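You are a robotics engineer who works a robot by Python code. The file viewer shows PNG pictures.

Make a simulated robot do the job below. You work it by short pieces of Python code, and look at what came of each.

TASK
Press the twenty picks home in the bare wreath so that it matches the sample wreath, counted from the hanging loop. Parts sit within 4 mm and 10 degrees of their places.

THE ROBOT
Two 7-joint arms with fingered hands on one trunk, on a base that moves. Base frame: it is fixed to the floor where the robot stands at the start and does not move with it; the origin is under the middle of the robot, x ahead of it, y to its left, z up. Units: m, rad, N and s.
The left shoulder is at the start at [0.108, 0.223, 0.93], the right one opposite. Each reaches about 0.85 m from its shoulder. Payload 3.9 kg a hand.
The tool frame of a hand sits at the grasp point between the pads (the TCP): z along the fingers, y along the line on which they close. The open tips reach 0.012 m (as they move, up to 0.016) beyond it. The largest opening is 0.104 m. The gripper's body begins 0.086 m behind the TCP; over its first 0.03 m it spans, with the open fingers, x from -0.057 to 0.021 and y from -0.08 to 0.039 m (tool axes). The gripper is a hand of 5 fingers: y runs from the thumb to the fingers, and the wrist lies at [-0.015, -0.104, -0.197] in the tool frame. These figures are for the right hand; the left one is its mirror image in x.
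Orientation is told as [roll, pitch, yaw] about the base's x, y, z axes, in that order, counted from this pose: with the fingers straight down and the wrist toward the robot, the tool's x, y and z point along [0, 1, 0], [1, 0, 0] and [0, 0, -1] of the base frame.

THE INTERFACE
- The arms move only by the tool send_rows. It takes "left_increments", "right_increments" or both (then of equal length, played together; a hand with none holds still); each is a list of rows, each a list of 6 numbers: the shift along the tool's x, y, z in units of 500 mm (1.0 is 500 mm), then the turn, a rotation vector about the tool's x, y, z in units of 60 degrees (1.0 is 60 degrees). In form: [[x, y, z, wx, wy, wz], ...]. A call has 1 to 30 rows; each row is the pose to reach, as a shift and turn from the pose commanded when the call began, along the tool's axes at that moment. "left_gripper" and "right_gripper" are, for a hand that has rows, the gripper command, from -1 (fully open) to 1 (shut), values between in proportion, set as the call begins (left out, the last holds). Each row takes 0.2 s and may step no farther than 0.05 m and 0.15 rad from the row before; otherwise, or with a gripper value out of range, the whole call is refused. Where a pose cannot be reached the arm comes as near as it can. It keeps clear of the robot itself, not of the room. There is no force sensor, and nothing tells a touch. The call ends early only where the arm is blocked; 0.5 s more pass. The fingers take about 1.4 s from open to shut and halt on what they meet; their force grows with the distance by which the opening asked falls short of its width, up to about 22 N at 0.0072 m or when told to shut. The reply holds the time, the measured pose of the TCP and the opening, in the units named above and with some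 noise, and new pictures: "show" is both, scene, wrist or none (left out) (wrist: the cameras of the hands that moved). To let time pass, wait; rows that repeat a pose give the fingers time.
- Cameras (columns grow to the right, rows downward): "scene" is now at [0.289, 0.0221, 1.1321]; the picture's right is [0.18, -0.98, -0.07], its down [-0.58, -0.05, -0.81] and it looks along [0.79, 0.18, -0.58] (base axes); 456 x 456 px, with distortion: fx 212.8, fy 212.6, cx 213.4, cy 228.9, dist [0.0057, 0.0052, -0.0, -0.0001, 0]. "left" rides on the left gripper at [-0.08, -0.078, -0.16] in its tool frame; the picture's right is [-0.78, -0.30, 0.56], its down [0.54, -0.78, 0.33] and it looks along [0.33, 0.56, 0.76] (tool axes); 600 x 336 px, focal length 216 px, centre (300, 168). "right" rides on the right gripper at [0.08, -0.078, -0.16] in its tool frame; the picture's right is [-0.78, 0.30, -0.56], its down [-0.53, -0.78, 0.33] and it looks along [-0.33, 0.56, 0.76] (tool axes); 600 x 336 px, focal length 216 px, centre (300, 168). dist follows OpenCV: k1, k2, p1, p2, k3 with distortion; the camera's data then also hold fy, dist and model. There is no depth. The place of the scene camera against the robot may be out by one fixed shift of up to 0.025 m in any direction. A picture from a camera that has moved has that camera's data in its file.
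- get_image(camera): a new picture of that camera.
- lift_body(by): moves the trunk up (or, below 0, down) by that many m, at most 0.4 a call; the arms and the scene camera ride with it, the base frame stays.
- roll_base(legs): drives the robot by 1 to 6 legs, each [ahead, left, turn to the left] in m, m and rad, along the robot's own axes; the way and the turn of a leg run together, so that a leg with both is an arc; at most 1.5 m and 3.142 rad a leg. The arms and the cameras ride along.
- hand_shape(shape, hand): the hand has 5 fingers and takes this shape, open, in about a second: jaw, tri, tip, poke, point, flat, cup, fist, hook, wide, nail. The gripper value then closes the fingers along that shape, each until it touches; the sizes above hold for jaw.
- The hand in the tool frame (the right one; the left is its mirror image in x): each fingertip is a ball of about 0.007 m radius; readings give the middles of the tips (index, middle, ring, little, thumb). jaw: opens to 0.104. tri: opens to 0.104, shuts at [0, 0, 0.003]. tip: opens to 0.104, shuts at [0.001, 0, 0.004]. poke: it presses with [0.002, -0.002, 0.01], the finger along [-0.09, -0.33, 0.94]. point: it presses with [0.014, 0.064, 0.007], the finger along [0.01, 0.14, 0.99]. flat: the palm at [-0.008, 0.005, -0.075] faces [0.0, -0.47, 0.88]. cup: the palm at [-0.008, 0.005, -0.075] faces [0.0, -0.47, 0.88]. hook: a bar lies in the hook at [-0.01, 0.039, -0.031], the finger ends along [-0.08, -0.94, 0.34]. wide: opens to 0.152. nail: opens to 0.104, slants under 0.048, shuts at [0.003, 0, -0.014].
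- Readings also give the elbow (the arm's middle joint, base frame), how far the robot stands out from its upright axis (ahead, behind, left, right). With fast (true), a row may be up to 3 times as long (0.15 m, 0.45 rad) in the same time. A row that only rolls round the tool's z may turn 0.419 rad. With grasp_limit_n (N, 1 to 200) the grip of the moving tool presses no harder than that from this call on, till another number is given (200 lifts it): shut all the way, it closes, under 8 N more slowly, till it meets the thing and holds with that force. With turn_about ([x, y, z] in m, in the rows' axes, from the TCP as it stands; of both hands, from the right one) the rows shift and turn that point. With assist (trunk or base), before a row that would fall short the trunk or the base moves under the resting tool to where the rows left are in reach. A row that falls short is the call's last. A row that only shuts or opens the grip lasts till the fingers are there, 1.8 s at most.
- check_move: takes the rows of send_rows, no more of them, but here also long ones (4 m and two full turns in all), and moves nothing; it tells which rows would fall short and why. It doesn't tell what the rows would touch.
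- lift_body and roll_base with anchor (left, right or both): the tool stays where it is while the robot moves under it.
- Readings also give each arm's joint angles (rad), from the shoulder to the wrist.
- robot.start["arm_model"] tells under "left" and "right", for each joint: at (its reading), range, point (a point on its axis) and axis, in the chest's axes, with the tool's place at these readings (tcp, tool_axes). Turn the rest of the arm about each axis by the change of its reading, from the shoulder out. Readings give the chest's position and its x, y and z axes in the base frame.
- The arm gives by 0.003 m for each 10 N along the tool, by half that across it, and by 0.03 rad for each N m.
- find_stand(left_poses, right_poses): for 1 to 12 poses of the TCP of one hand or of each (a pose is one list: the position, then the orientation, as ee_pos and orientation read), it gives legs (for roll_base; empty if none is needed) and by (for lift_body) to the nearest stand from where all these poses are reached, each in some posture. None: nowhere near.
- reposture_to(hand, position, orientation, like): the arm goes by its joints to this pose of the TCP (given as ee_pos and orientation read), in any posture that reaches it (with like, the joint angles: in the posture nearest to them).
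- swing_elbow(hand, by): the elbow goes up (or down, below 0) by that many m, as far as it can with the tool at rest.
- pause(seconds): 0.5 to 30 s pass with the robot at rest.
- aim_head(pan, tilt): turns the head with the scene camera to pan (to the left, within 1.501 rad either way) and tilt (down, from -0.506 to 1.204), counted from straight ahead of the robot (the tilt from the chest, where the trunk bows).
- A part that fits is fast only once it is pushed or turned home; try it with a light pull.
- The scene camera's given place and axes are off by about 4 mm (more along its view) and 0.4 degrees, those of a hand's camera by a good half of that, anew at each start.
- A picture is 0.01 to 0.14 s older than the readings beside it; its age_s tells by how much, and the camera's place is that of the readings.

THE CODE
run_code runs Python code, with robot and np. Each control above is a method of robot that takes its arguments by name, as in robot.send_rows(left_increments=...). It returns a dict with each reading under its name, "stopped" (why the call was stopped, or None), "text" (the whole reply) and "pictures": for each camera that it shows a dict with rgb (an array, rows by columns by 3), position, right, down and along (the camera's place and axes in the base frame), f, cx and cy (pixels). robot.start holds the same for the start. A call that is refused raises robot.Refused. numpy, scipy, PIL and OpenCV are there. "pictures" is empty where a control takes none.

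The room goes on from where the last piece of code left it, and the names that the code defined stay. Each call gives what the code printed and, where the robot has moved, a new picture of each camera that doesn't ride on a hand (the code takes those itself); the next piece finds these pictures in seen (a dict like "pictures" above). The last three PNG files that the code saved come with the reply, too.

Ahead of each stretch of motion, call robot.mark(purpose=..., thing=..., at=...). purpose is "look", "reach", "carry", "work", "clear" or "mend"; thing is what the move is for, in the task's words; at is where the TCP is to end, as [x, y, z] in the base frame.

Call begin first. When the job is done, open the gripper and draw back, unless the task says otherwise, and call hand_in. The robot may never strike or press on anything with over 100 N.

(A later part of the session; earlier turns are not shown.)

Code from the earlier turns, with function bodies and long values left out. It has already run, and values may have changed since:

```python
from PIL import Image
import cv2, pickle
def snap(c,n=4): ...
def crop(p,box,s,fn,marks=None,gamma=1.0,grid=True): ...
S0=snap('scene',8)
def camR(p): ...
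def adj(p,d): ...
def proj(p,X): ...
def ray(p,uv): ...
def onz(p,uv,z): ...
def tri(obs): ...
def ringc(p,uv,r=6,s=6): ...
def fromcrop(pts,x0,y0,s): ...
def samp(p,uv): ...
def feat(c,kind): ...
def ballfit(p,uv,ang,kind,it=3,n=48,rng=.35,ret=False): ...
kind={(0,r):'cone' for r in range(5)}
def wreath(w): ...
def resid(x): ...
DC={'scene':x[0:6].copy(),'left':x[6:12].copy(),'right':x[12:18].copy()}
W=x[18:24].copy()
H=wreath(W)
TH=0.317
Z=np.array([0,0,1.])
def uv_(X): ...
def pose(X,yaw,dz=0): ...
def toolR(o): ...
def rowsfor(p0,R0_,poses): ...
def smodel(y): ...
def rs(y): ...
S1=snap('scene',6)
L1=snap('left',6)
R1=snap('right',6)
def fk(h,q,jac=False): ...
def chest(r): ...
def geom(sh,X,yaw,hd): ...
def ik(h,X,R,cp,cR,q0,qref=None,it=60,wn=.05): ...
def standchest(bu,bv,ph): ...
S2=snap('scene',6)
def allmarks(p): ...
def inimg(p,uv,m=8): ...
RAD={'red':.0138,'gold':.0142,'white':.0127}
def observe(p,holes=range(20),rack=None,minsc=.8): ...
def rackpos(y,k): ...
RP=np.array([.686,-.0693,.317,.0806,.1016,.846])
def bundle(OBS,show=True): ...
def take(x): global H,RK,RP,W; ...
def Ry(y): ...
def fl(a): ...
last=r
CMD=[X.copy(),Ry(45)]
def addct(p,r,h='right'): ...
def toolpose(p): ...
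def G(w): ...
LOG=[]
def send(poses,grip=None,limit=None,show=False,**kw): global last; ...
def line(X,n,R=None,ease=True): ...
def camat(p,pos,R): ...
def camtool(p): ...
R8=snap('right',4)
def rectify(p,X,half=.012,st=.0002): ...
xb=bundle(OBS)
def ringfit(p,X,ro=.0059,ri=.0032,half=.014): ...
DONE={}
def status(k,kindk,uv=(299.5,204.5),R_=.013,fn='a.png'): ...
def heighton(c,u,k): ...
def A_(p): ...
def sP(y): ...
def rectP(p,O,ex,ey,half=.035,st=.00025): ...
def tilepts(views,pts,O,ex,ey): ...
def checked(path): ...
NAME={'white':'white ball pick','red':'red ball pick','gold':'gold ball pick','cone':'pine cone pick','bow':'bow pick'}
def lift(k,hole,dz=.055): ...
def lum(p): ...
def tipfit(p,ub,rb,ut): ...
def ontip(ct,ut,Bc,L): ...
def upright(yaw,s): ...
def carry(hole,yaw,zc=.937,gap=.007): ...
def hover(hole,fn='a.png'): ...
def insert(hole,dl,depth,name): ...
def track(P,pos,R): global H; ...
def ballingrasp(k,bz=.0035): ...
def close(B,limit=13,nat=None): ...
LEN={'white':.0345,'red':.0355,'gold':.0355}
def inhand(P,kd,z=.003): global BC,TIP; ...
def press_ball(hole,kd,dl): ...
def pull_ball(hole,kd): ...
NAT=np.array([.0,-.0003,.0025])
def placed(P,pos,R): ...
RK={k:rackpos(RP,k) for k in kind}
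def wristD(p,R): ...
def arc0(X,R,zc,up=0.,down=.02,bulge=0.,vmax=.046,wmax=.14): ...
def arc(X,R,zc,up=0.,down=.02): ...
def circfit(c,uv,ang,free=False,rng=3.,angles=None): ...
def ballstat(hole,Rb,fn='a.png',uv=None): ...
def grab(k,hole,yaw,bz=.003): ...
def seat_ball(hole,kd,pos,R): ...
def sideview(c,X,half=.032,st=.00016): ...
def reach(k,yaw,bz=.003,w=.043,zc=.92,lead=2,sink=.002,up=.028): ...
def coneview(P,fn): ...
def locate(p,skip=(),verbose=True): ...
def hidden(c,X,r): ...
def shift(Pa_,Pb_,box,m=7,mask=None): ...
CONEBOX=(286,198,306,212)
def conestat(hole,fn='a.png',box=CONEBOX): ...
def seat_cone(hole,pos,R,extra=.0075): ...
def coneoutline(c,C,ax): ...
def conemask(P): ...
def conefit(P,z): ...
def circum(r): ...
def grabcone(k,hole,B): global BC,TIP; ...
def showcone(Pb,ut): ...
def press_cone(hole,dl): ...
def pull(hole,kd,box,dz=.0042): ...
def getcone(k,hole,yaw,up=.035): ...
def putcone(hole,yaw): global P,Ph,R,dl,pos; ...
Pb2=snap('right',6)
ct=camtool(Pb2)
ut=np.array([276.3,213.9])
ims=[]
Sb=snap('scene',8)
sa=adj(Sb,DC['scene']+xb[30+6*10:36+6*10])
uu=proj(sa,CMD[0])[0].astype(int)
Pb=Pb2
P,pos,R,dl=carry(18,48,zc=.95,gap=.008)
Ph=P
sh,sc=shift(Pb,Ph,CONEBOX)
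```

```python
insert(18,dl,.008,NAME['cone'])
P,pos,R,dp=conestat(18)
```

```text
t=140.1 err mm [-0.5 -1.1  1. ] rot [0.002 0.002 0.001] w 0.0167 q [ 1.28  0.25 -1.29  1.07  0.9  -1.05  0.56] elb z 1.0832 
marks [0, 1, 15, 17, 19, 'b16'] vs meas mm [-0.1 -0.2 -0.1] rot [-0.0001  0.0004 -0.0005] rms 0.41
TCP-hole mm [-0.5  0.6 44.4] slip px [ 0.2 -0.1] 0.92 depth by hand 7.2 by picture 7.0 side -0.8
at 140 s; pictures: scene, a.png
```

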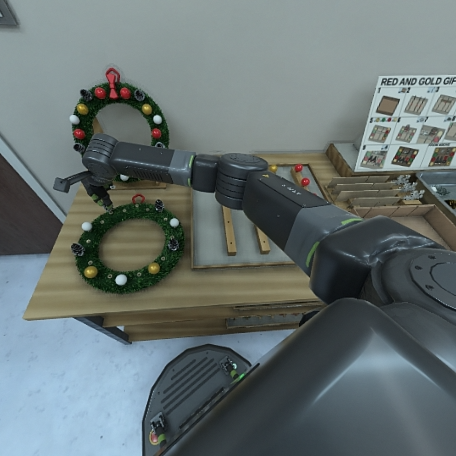

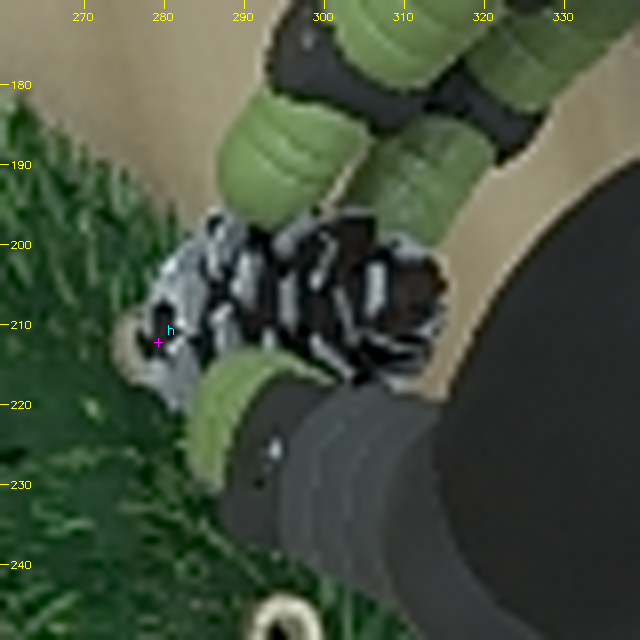

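```python
P,pos,R,dp=seat_cone(18,pos,R,.008)
assert dp>15.5 and last['right_ee_pos'][2]-CMD[0][2]>.004
out,Pq=pull(18,'cone',CONEBOX); P,pos,R,dp=conestat(18,'b.png'); track(P,pos,R)
```

```text
t=141.2 err mm [-0.9  1.   8.3] rot [ 0.008 -0.003  0.004] w 0.0145 q [ 1.26  0.25 -1.29  1.06  0.89 -1.02  0.56] elb z 1.0707 
marks [0, 15, 17, 'b16'] vs meas mm [-0.8 -1.2  0.1] rot [ 0.0006  0.0015 -0.0009] rms 0.48
TCP-hole mm [-1.8  1.5 34.7] slip px [ 0.7 -0.4] 0.85 depth by hand 16.8 by picture 17.0 side 0.7
t=142.1 err mm [-0.8  0.1 -1.2] rot [-0.001 -0.001  0.001] w 0.0144 q [ 1.27  0.24 -1.28  1.07  0.89 -1.05  0.56] elb z 1.0743 
hand rose 3.0 mm; wreath shift px [-0.03  0.35] 0.74 pick shift px [-0.98  0.63] -> came out -1.6 mm
marks [0, 15, 17, 'b16'] vs meas mm [ 0.1 -0.8 -0.6] rot [0.     0.0005 0.0016] rms 0.46
TCP-hole mm [-2.9  2.1 36.8] slip px [-0.3  0.2] 0.89 depth by hand 14.7 by picture 18.3 side 1.2
wreath [0.6181 0.2218 0.8292 0.3237]
at 142 s; pictures: scene, a.png, b.png
```

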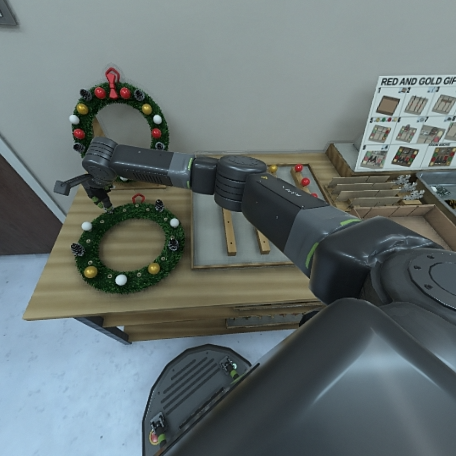

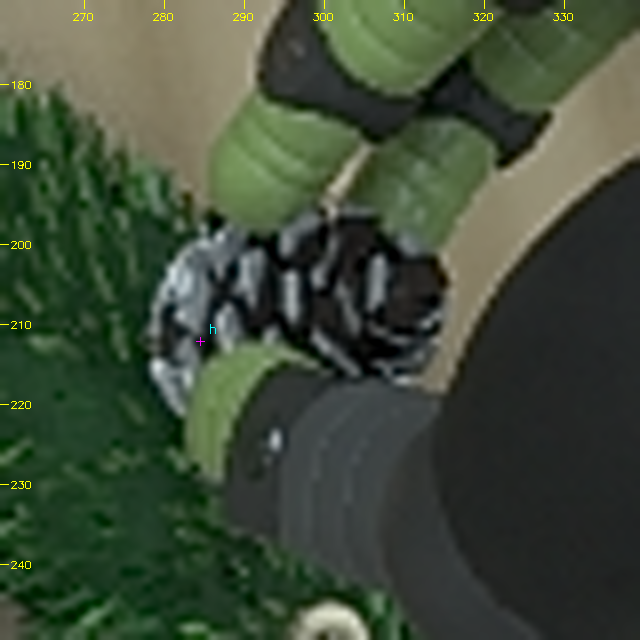

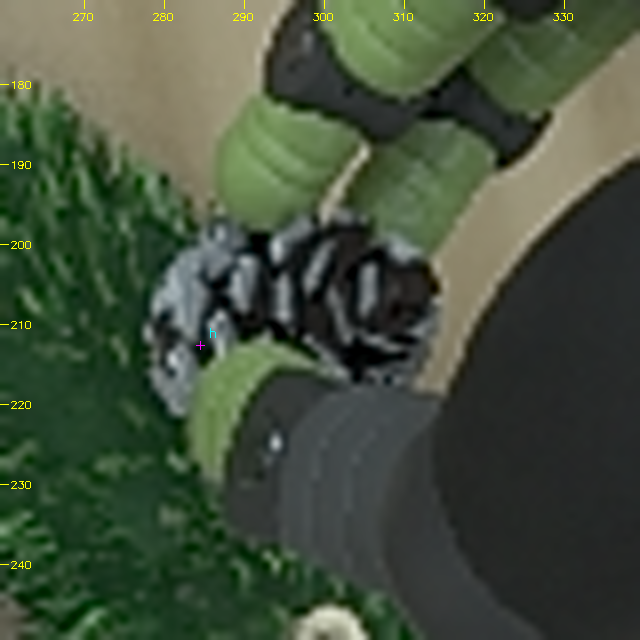

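```python
DONE[18]='cone'
Sb=snap('scene',8); sa=adj(Sb,DC['scene']+xb[30+6*10:36+6*10])
Ur=np.array([np.cos(RP[2]),np.sin(RP[2]),0]); Vr=np.cross(Z,Ur)
X=np.r_[RK[(3,0)][:2],.847]
ims=[np.ascontiguousarray(rectP(c,X,-Vr,-Ur,.045,.00018)) for c in(A_(S0),A_(L1),A_(R1),A_(S2),sa,A_(S1))]
for im in ims: cv2.line(im,(0,250),(500,250),(0,255,255),1); cv2.line(im,(250,0),(250,500),(0,255,255),1)
Image.fromarray(np.vstack([np.hstack(ims[:3]),np.hstack(ims[3:])])).save('a.png')
crop(R8,(520,0,600,70),14,'b.png',gamma=.7)
```

```text
at 142 s; pictures: a.png, b.png
```

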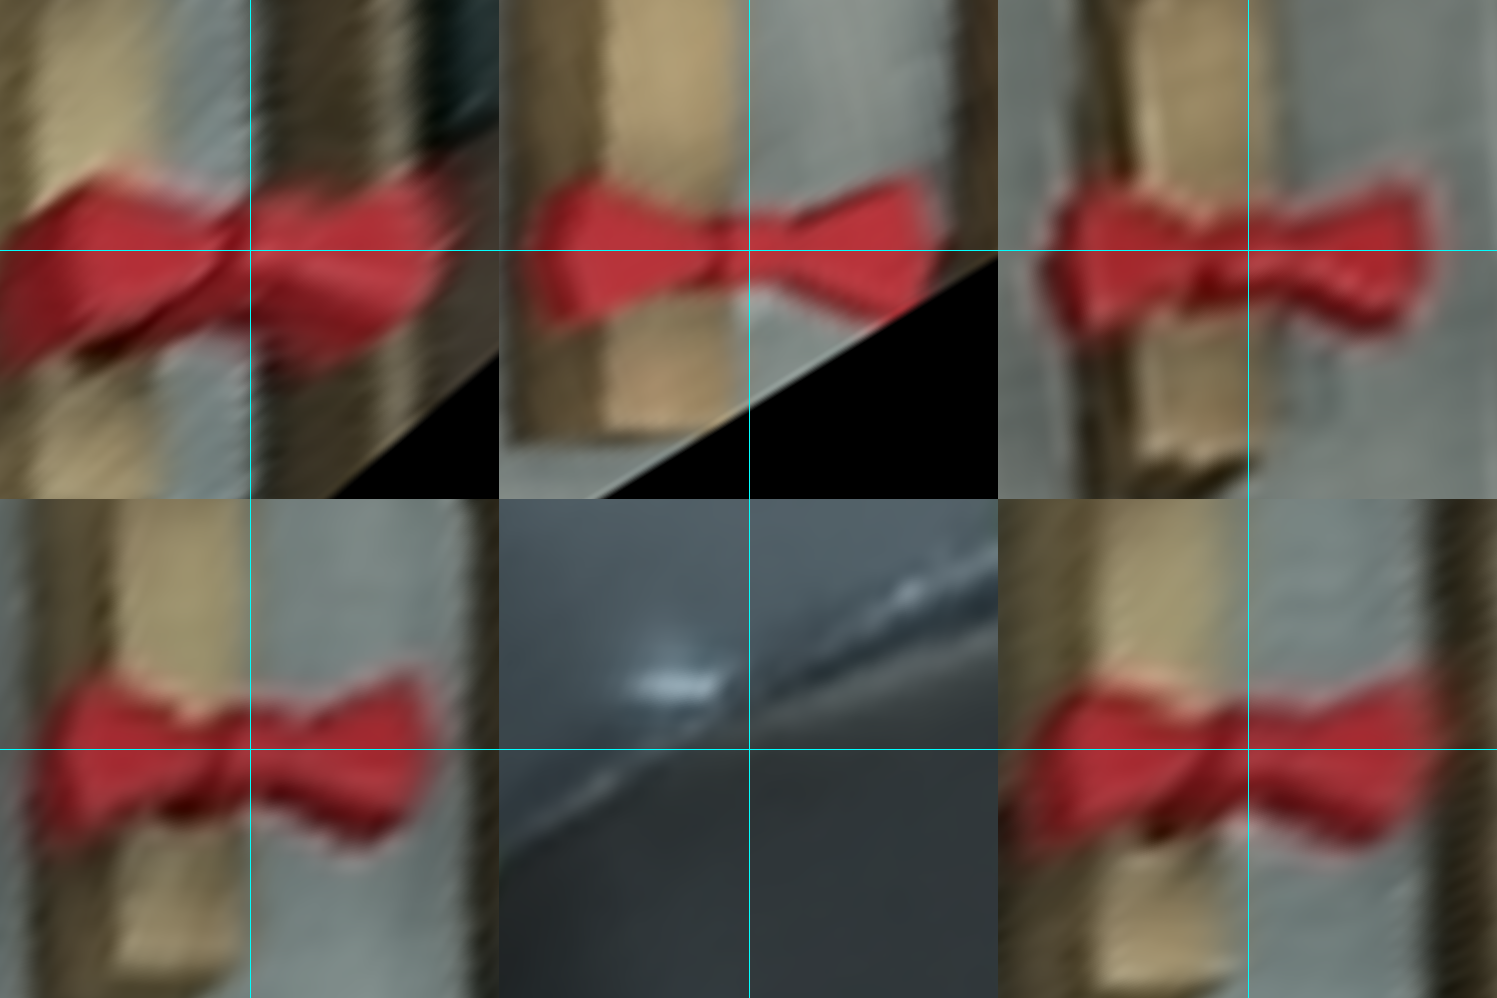

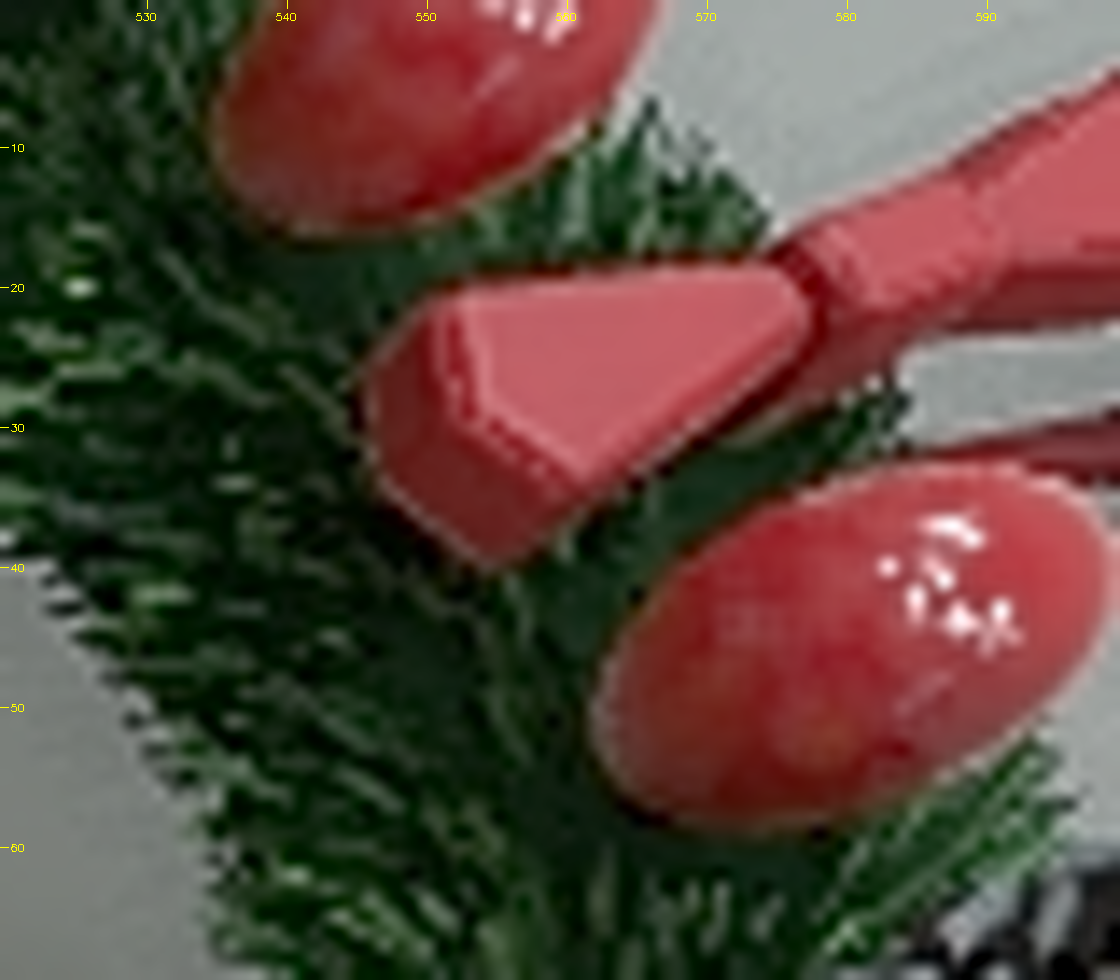

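```python
RK[(3,0)][2]=.8425
reach((3,0),np.degrees(RP[2]-TH),bz=.004,w=.036,up=.03)
Pw=snap('right',4); ct=camtool(Pw)
def bowview(P,z,fn):
    im=np.ascontiguousarray(rectP(camtool(P),np.array([0,0,z]),np.array([-1.,0,0]),np.array([0,-1.,0]),.045,.0001)); im=(255*(im/255.)**.75).astype(np.uint8)
    cv2.line(im,(0,450),(900,450),(0,255,255),1); cv2.line(im,(450,0),(450,900),(0,255,255),1)
    for d in range(-40,41,10): cv2.line(im,(450+10*d,445),(450+10*d,455),(0,255,255),1); cv2.line(im,(445,450+10*d),(455,450+10*d),(0,255,255),1)
    Image.fromarray(im).save(fn)
zt=(last['right_ee_pos'][2]+toolpose(Pw)[0][2]+CMD[0][2])/3; print(zt)
bowview(Pw,zt-.8465,'a.png'); crop(Pw,(250,160,350,250),9,'b.png',gamma=.8)
```

```text
path rows 20 bulge 0.0 D 0.259 0.563
t=147.6 err mm [-1.5  1.3 -1.2] rot [0.    0.005 0.003] w 0.0373 q [ 1.23  2.22 -1.96  2.2   0.5  -0.46  1.25] elb z 1.2381 
0.8450007235671659
at 148 s; pictures: scene, a.png, b.png
```

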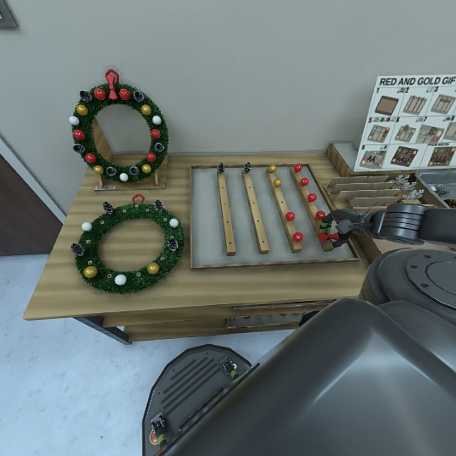

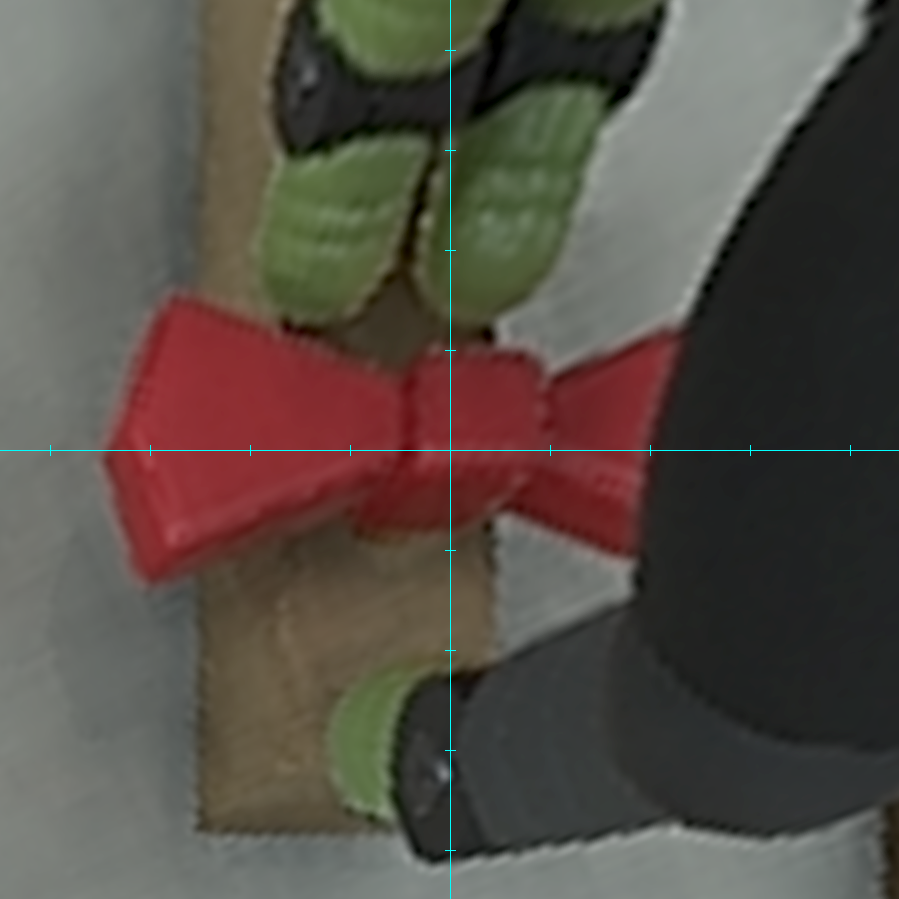

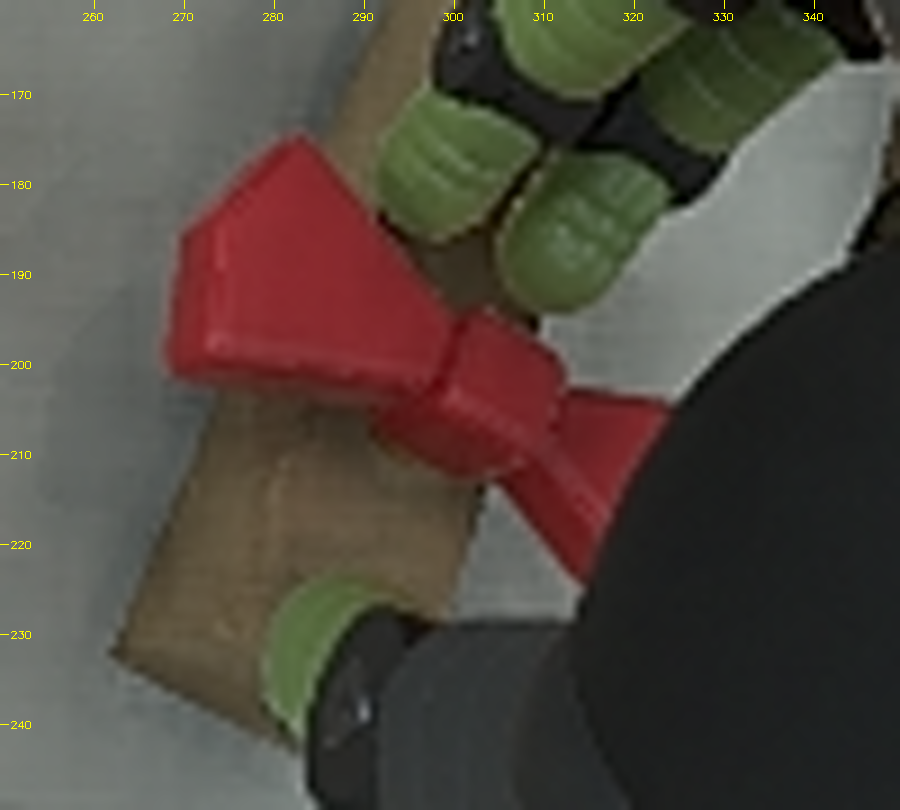

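```python
close(np.array([-.001,.0022,.002]),nat=np.array([0,-.0005,.0043]))
zg=(last['right_ee_pos'][2]+CMD[0][2])/2; print(zg)
Pb=lift((3,0),0); print(last['right_fingertips'])
bowview(Pb,zg-.848,'a.png'); crop(Pb,(255,165,340,245),11,'b.png',[(*proj(camtool(Pb),[0,-.0005,zg-.8145])[0],'t')],gamma=.8)
```

```text
t=148.7 err mm [-0.3  0.2 -1.1] rot [0.    0.005 0.003] w 0.0146 q [ 1.21  2.21 -1.94  2.2   0.52 -0.45  1.24] elb z 1.2425 
[[0.0092, 0.0107, 0.0046], [-0.0085, 0.011, 0.0042], [0.0005, -0.0175, 0.0027]]
0.84825
t=150.2 err mm [0.1 1.6 0. ] rot [0.    0.005 0.003] w 0.0082 q [ 1.01  2.31 -1.68  2.26  0.77 -0.42  1.12] elb z 1.291 
[[0.0083, 0.0084, 0.0037], [-0.0096, 0.0091, 0.0031], [-0.024, -0.0058, -0.0651], [-0.0362, -0.0067, -0.0699], [-0.0003, -0.0141, 0.003]]
at 150 s; pictures: scene, a.png, b.png
```

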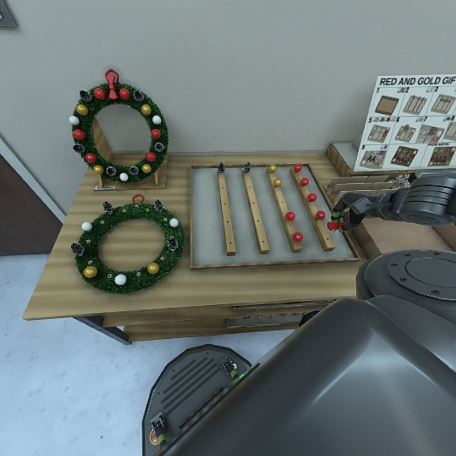

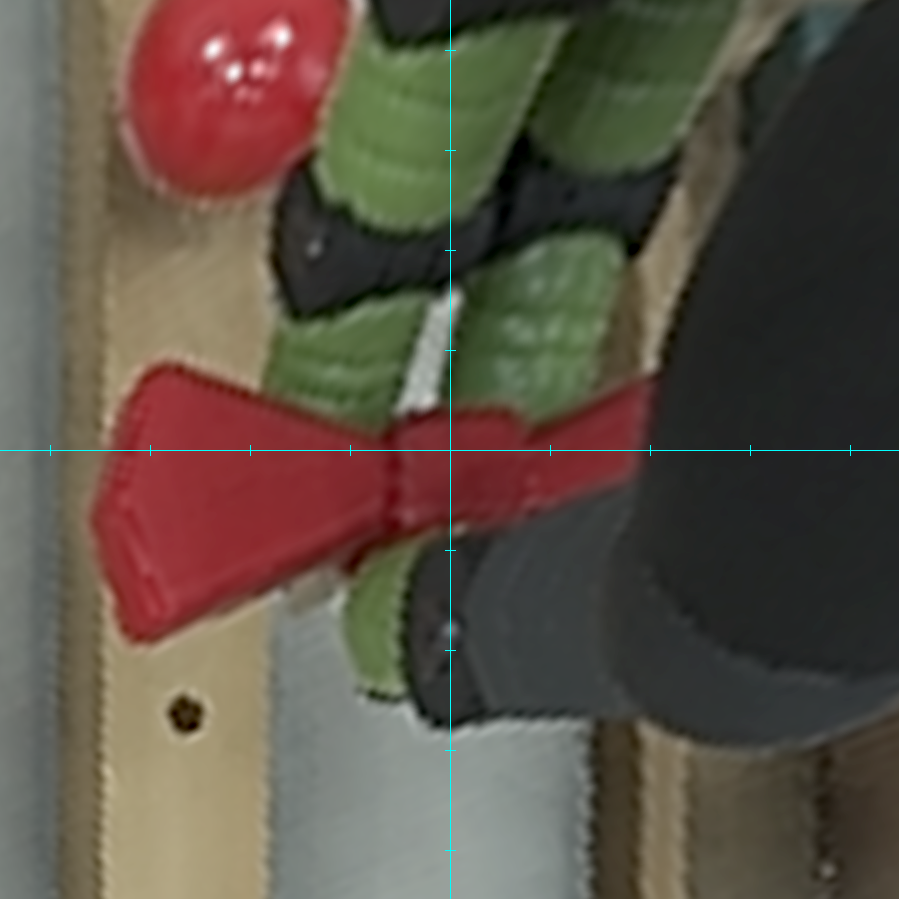

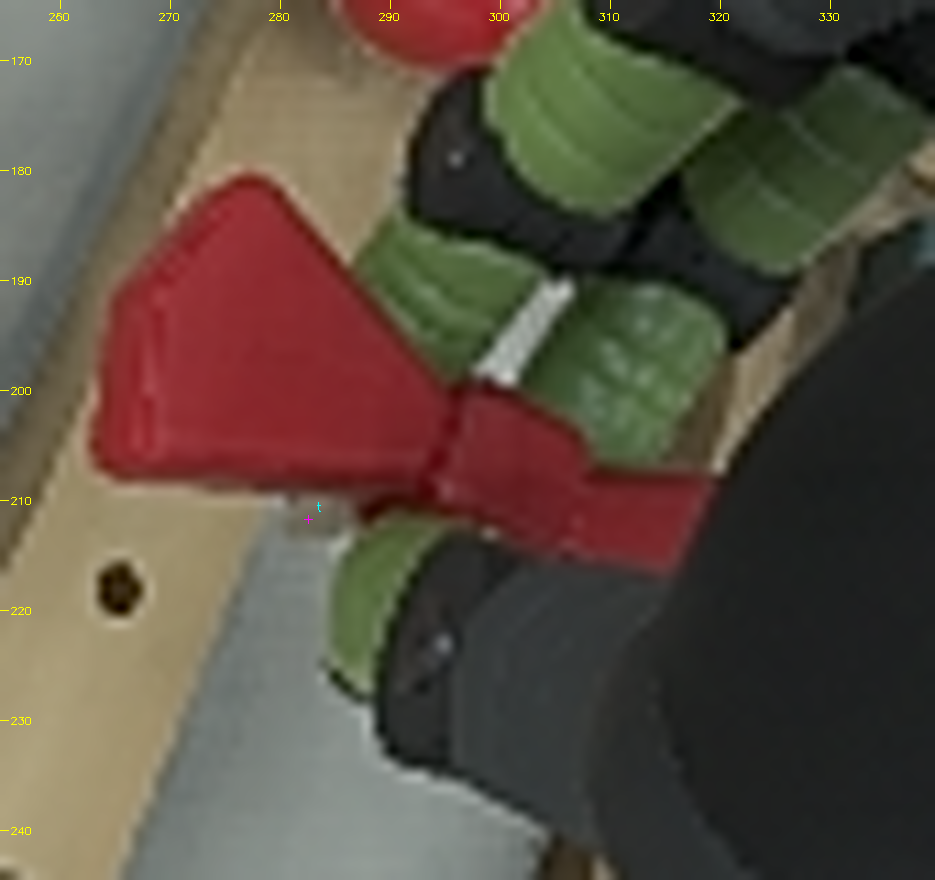

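```python
ct=camtool(Pb); TIP=onz(ct,(282.3,211.4),.0338)[0]; BC=np.array([0,-.0027,.005]); print(TIP)
BOWBOX=(268,186,304,211)
P,pos,R,dl=carry(0,np.degrees(W[3]-TH)+87.4,zc=.93); placed(P,pos,R); Ph=P
def redshift(Pa_,Pb_):
    f=lambda P_:{'rgb':np.repeat(np.clip((P_['rgb'][...,0]-P_['rgb'][...,1])/(P_['rgb'].sum(2)+20)*600,0,200)[...,None],3,2)}
    return shift(f(Pa_),f(Pb_),(259,176,322,219))
print(redshift(Pb,Ph)); bowview(Ph,0.0002,'b.png')
```

```text
[ 0.0003 -0.0003  0.0338]
path rows 18 bulge 0.0 D 0.281 0.584
t=155.0 err mm [ 0.1 -2.  -1.1] rot [ 0.002  0.001 -0.002] w 0.0077 q [ 1.18  0.36 -0.99  0.96  1.29 -1.17 -0.58] elb z 1.0594 
marks [1, 3, 13, 15, 17, 'b16'] vs meas mm [-1.2  2.   0.8] rot [-0.0001  0.0001  0.0011] rms 0.28
to go mm [ 1.56 -1.12 -7.16] own ring [-0.15  0.01] 0.56
placed (height, side, n) {16: [16.8, 0.4, 79]}
(array([ 0.4652, -0.3607]), 0.9460985660552979)
at 155 s; pictures: scene, a.png, b.png
```

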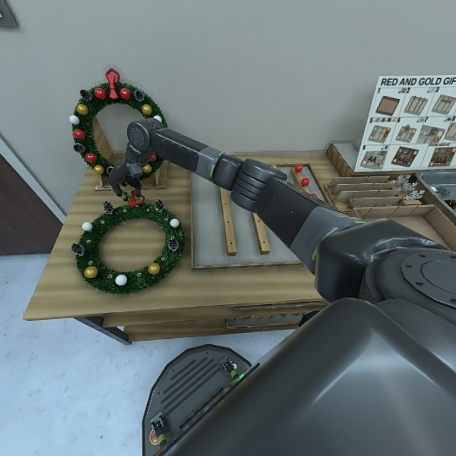

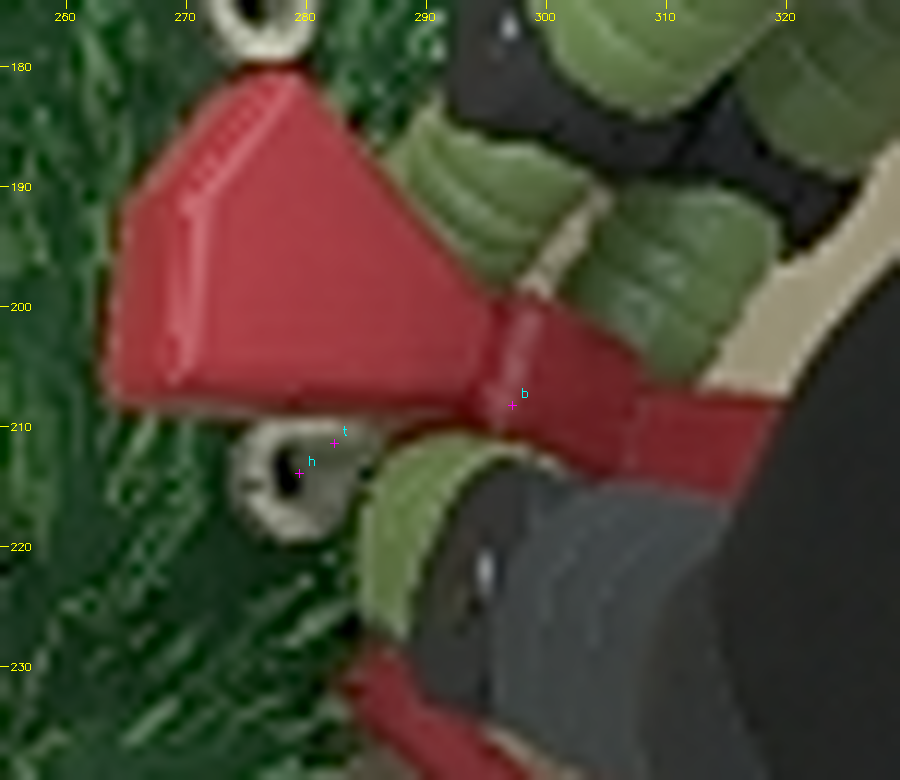

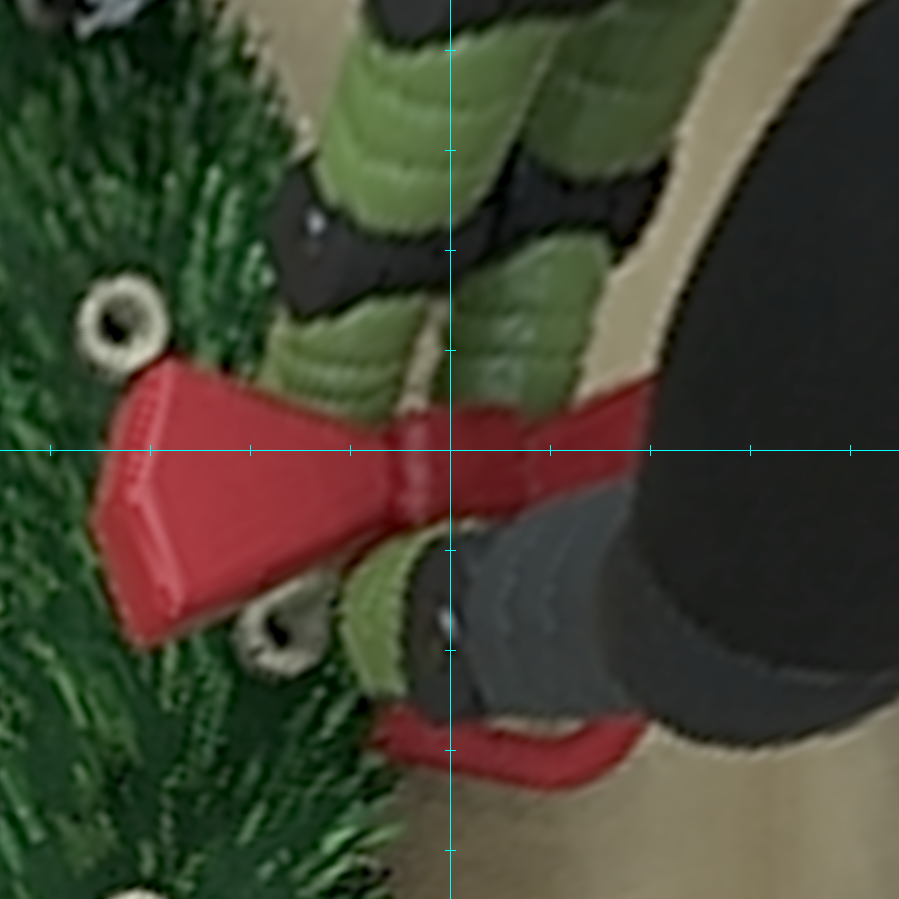

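```python
def bowstat(fn):
    P=snap('right',3); pos,R,ob=locate(P,skip=[0]); c=camat(P,pos,R); ct=camtool(P)
    sh,sc=redshift(Ph,P); u=proj(ct,BC)[0]+sh; h=heighton(c,u,0); L=np.linalg.norm(TIP-BC)*1000
    print('TCP-hole mm',((pos-H[0])*1000).round(1),'slip px',sh.round(1),round(sc,2),'depth by hand',round(-(pos+R@TIP-H[0])[2]*1000,1),'by picture',round(L-h[0],1),'side',round(h[1],1))
    e0=np.array([np.cos(W[3]),np.sin(W[3]),0]); e1=np.cross(Z,e0)
    im=np.ascontiguousarray(rectP(c,H[0]+[0,0,(pos+R@[0,-.0027,.0002]-H[0])[2]],e0,-e1,.045,.0001)); im=(255*(im/255.)**.75).astype(np.uint8)
    cv2.line(im,(0,450),(900,450),(0,255,255),1); cv2.line(im,(450,0),(450,900),(0,255,255),1); Image.fromarray(im).save(fn)
    return P,pos,R,L-h[0]
insert(0,dl,.008,NAME['bow']); P,pos,R,dp=bowstat('a.png')
```

```text
t=156.3 err mm [0.9 0.7 1.5] rot [ 0.004  0.002 -0.002] w 0.0079 q [ 1.17  0.35 -0.99  0.93  1.29 -1.15 -0.61] elb z 1.0544 
marks [1, 3, 15, 17, 19, 'b16'] vs meas mm [-1.4  0.7  0.9] rot [0.0004 0.0006 0.0019] rms 0.44
TCP-hole mm [ 0.3  3.8 27.8] slip px [-0.3 -0.2] 0.99 depth by hand 5.9 by picture 4.1 side -0.2
at 156 s; pictures: scene, a.png
```

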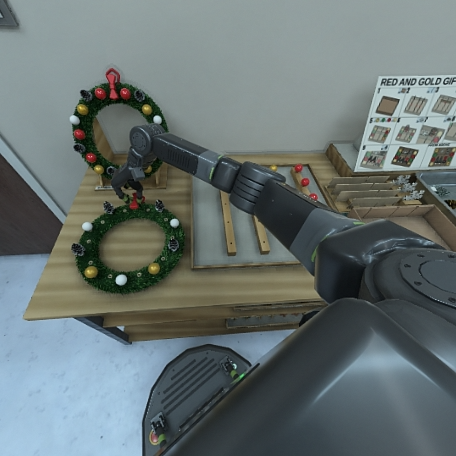

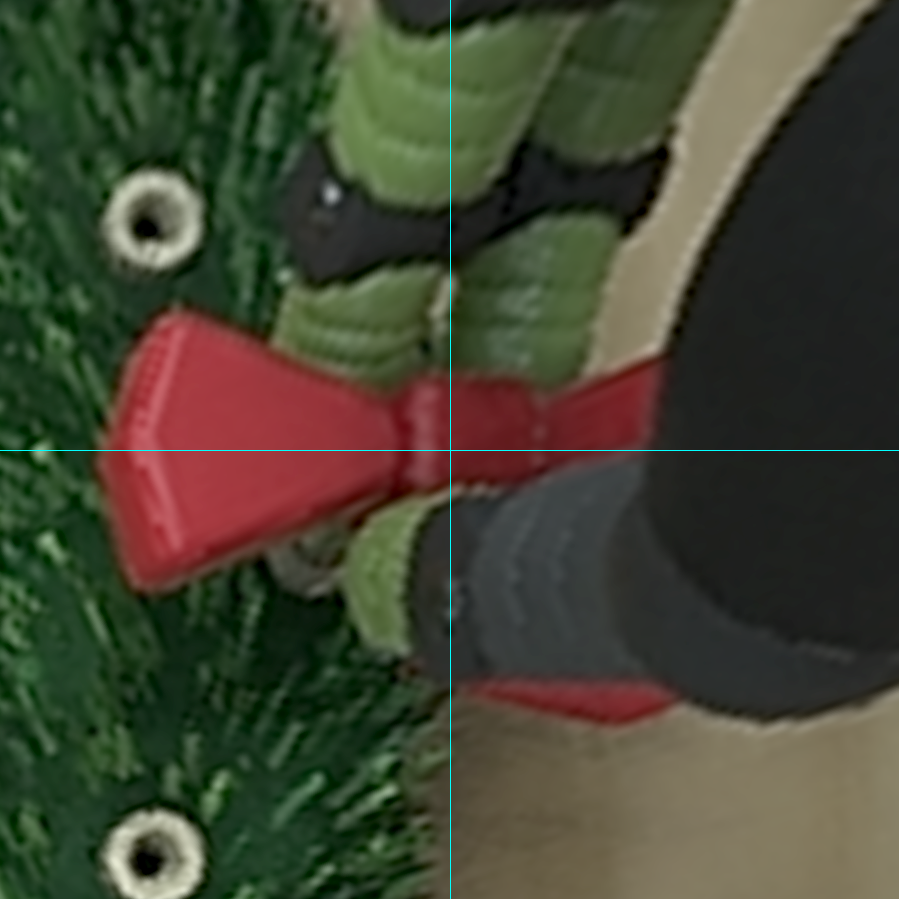

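```python
off=pos+R@BC-H[0]; print(off*1000)
rest=.0175+(pos+R@TIP-H[0])[2]; lag=last['right_ee_pos'][2]-CMD[0][2]
send(line(CMD[0]-[off[0]*.6,off[1]*.6,rest+.0075-lag],4,ease=False),grip=1,limit=20)
P,pos,R,dp=bowstat('a.png'); print(last['right_fingertips'])
```

```text
[ 1.1634  0.8587 23.0367]
t=157.4 err mm [ 0.8 -0.4  5.7] rot [ 0.007  0.002 -0.004] w 0.008 q [ 1.15  0.34 -0.98  0.91  1.29 -1.12 -0.63] elb z 1.05 
marks [1, 3, 15, 17, 19, 'b16'] vs meas mm [-2.   2.1  1. ] rot [0.0005 0.0001 0.0051] rms 0.24
TCP-hole mm [-0.9  4.  14.6] slip px [ 0.6 -1. ] 0.97 depth by hand 19.1 by picture 16.4 side 1.4
[[0.0083, 0.0084, 0.0037], [-0.0101, 0.0078, 0.0027], [-0.0249, -0.0043, -0.0661], [-0.0371, -0.0056, -0.0713], [0.0007, -0.0139, 0.0017]]
at 157 s; pictures: scene, a.png
```

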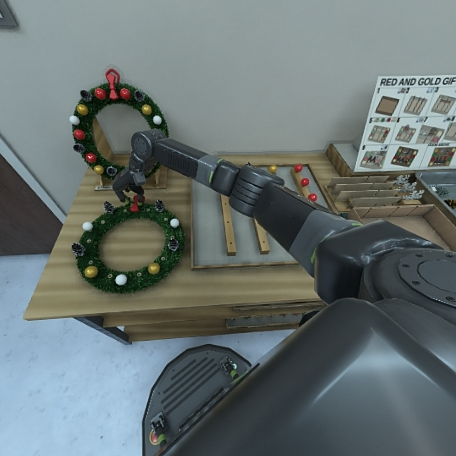

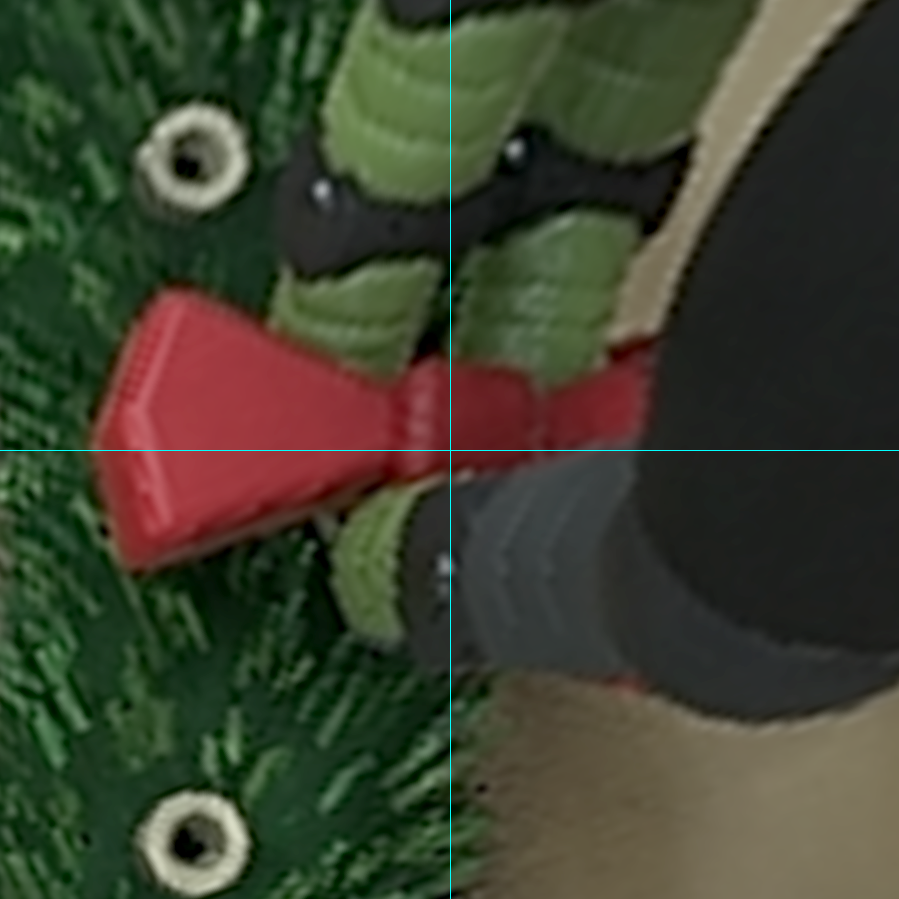

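```python
send(line(CMD[0]-[0,0.0005,.0025],1,ease=False))
P,pos,R,dp=bowstat('a.png'); Pp=P
out,Pq=pull(0,'bow',BOWBOX); print(redshift(Pp,Pq)); P,pos,R,dp=bowstat('b.png'); track(P,pos,R)
```

```text
t=157.8 err mm [0.8 0.1 7.9] rot [ 0.008 -0.001 -0.005] w 0.0083 q [ 1.14  0.34 -0.98  0.91  1.29 -1.12 -0.63] elb z 1.05 
marks [1, 3, 15, 17, 19, 'b16'] vs meas mm [-2.3  2.6  0.5] rot [0.0011 0.0007 0.0059] rms 0.19
TCP-hole mm [-1.   3.9 14.6] slip px [ 0.7 -1.1] 0.97 depth by hand 19.1 by picture 16.4 side 1.4
t=158.7 err mm [ 0.8 -0.  -1.9] rot [-0.003  0.002 -0.002] w 0.0083 q [ 1.16  0.36 -1.02  0.93  1.31 -1.12 -0.61] elb z 1.056 
hand rose 2.3 mm; wreath shift px [-0.53  0.26] 0.87 pick shift px [-0.56  0.63] -> came out -0.3 mm
(array([-0.6732,  0.8988]), 0.9785183668136597)
marks [1, 3, 15, 17, 19, 'b16'] vs meas mm [-1.6  1.6 -0.3] rot [0.0012 0.0039 0.0028] rms 0.42
TCP-hole mm [-0.8  3.6 16.2] slip px [ 0.1 -0.2] 0.98 depth by hand 17.5 by picture 16.5 side 0.4
wreath [0.6196 0.2206 0.8292 0.321 ]
at 159 s; pictures: scene, a.png, b.png
```

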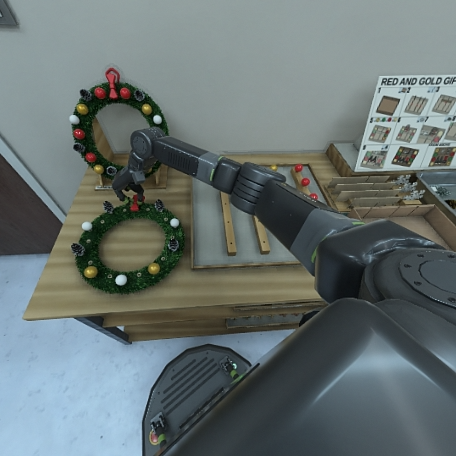

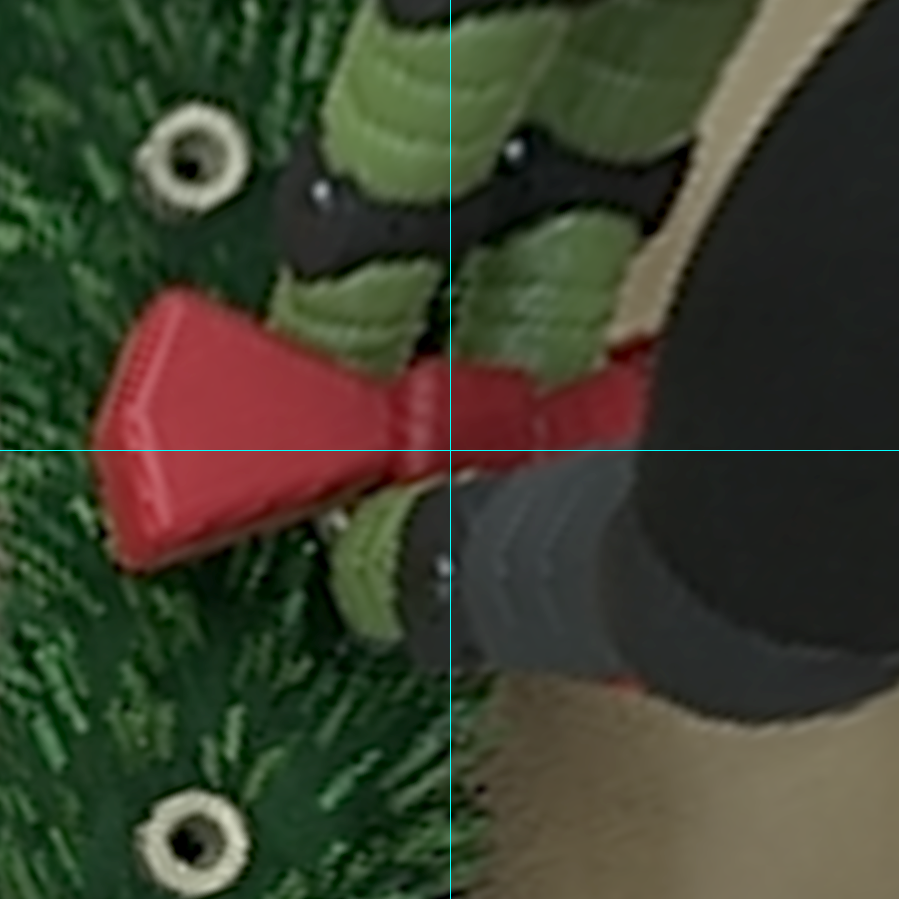

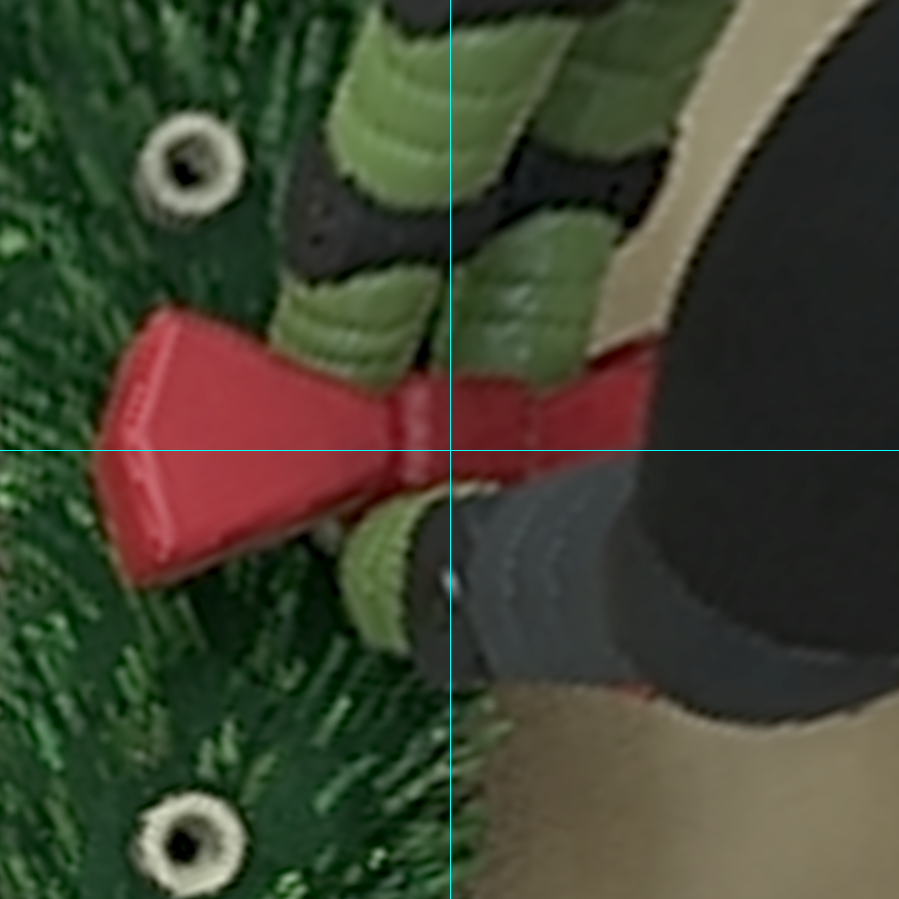

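```python
DONE[0]='bow'
def grab(k,hole,yaw,bz=.003,w=.038,up=.035,zc=.92):
    reach(k,yaw,bz=bz,w=w,up=up,zc=zc); B=ballingrasp(k); z0=last['right_ee_pos'][2]
    assert np.abs(B[:2]).max()<.004
    B2=B.copy()
    if abs(B[2]-NAT[2])<.0015: B2[2]=NAT[2]
    close(B2); z=B[2]+(last['right_ee_pos'][2]-z0)*.4+(CMD[0][2]-LOG[-2][1][2])*.5
    Pb=lift(k,hole); inhand(Pb,kind[k],z); return Pb
RAD['red']=.014; LEN['red']=.0355
for k in kind:
    if kind[k]=='red': RK[k]=rackpos(RP,k)
Pb=grab((3,1),1,10)
```

```text
path rows 18 bulge 0.0 D 0.348 0.579
t=163.8 err mm [-2.1  0.8 -1.5] rot [-0.001  0.002  0.003] w 0.0382 q [ 0.96  2.03 -1.66  1.96  0.92 -0.27  0.88] elb z 1.2523 
ball in tool mm [-2.1  1.5  2.3] 90 apparent R 14.11
t=164.9 err mm [-0.6  0.7 -1. ] rot [-0.001  0.002  0.003] w 0.0236 q [ 0.93  2.02 -1.64  1.95  0.94 -0.26  0.86] elb z 1.2524 
[[0.009, 0.0177, 0.0035], [-0.0091, 0.0187, 0.0042], [-0.0005, -0.0206, 0.003]]
t=166.2 err mm [-1.6  0.3  1.9] rot [-0.001  0.002  0.003] w 0.0215 q [ 0.7   2.15 -1.4   2.    1.29 -0.22  0.64] elb z 1.3099 
ball [ 1.1 -0.3  2.5] 89 tip [ 1.6 -1.2 38. ] 0.59 lean deg [ 0.8 -1.5] [[0.0088, 0.0166, 0.0037], [-0.0074, 0.0178, 0.0043], [-0.0005, -0.0206, 0.003]]
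at 166 s; pictures: scene, a.png, b.png
```

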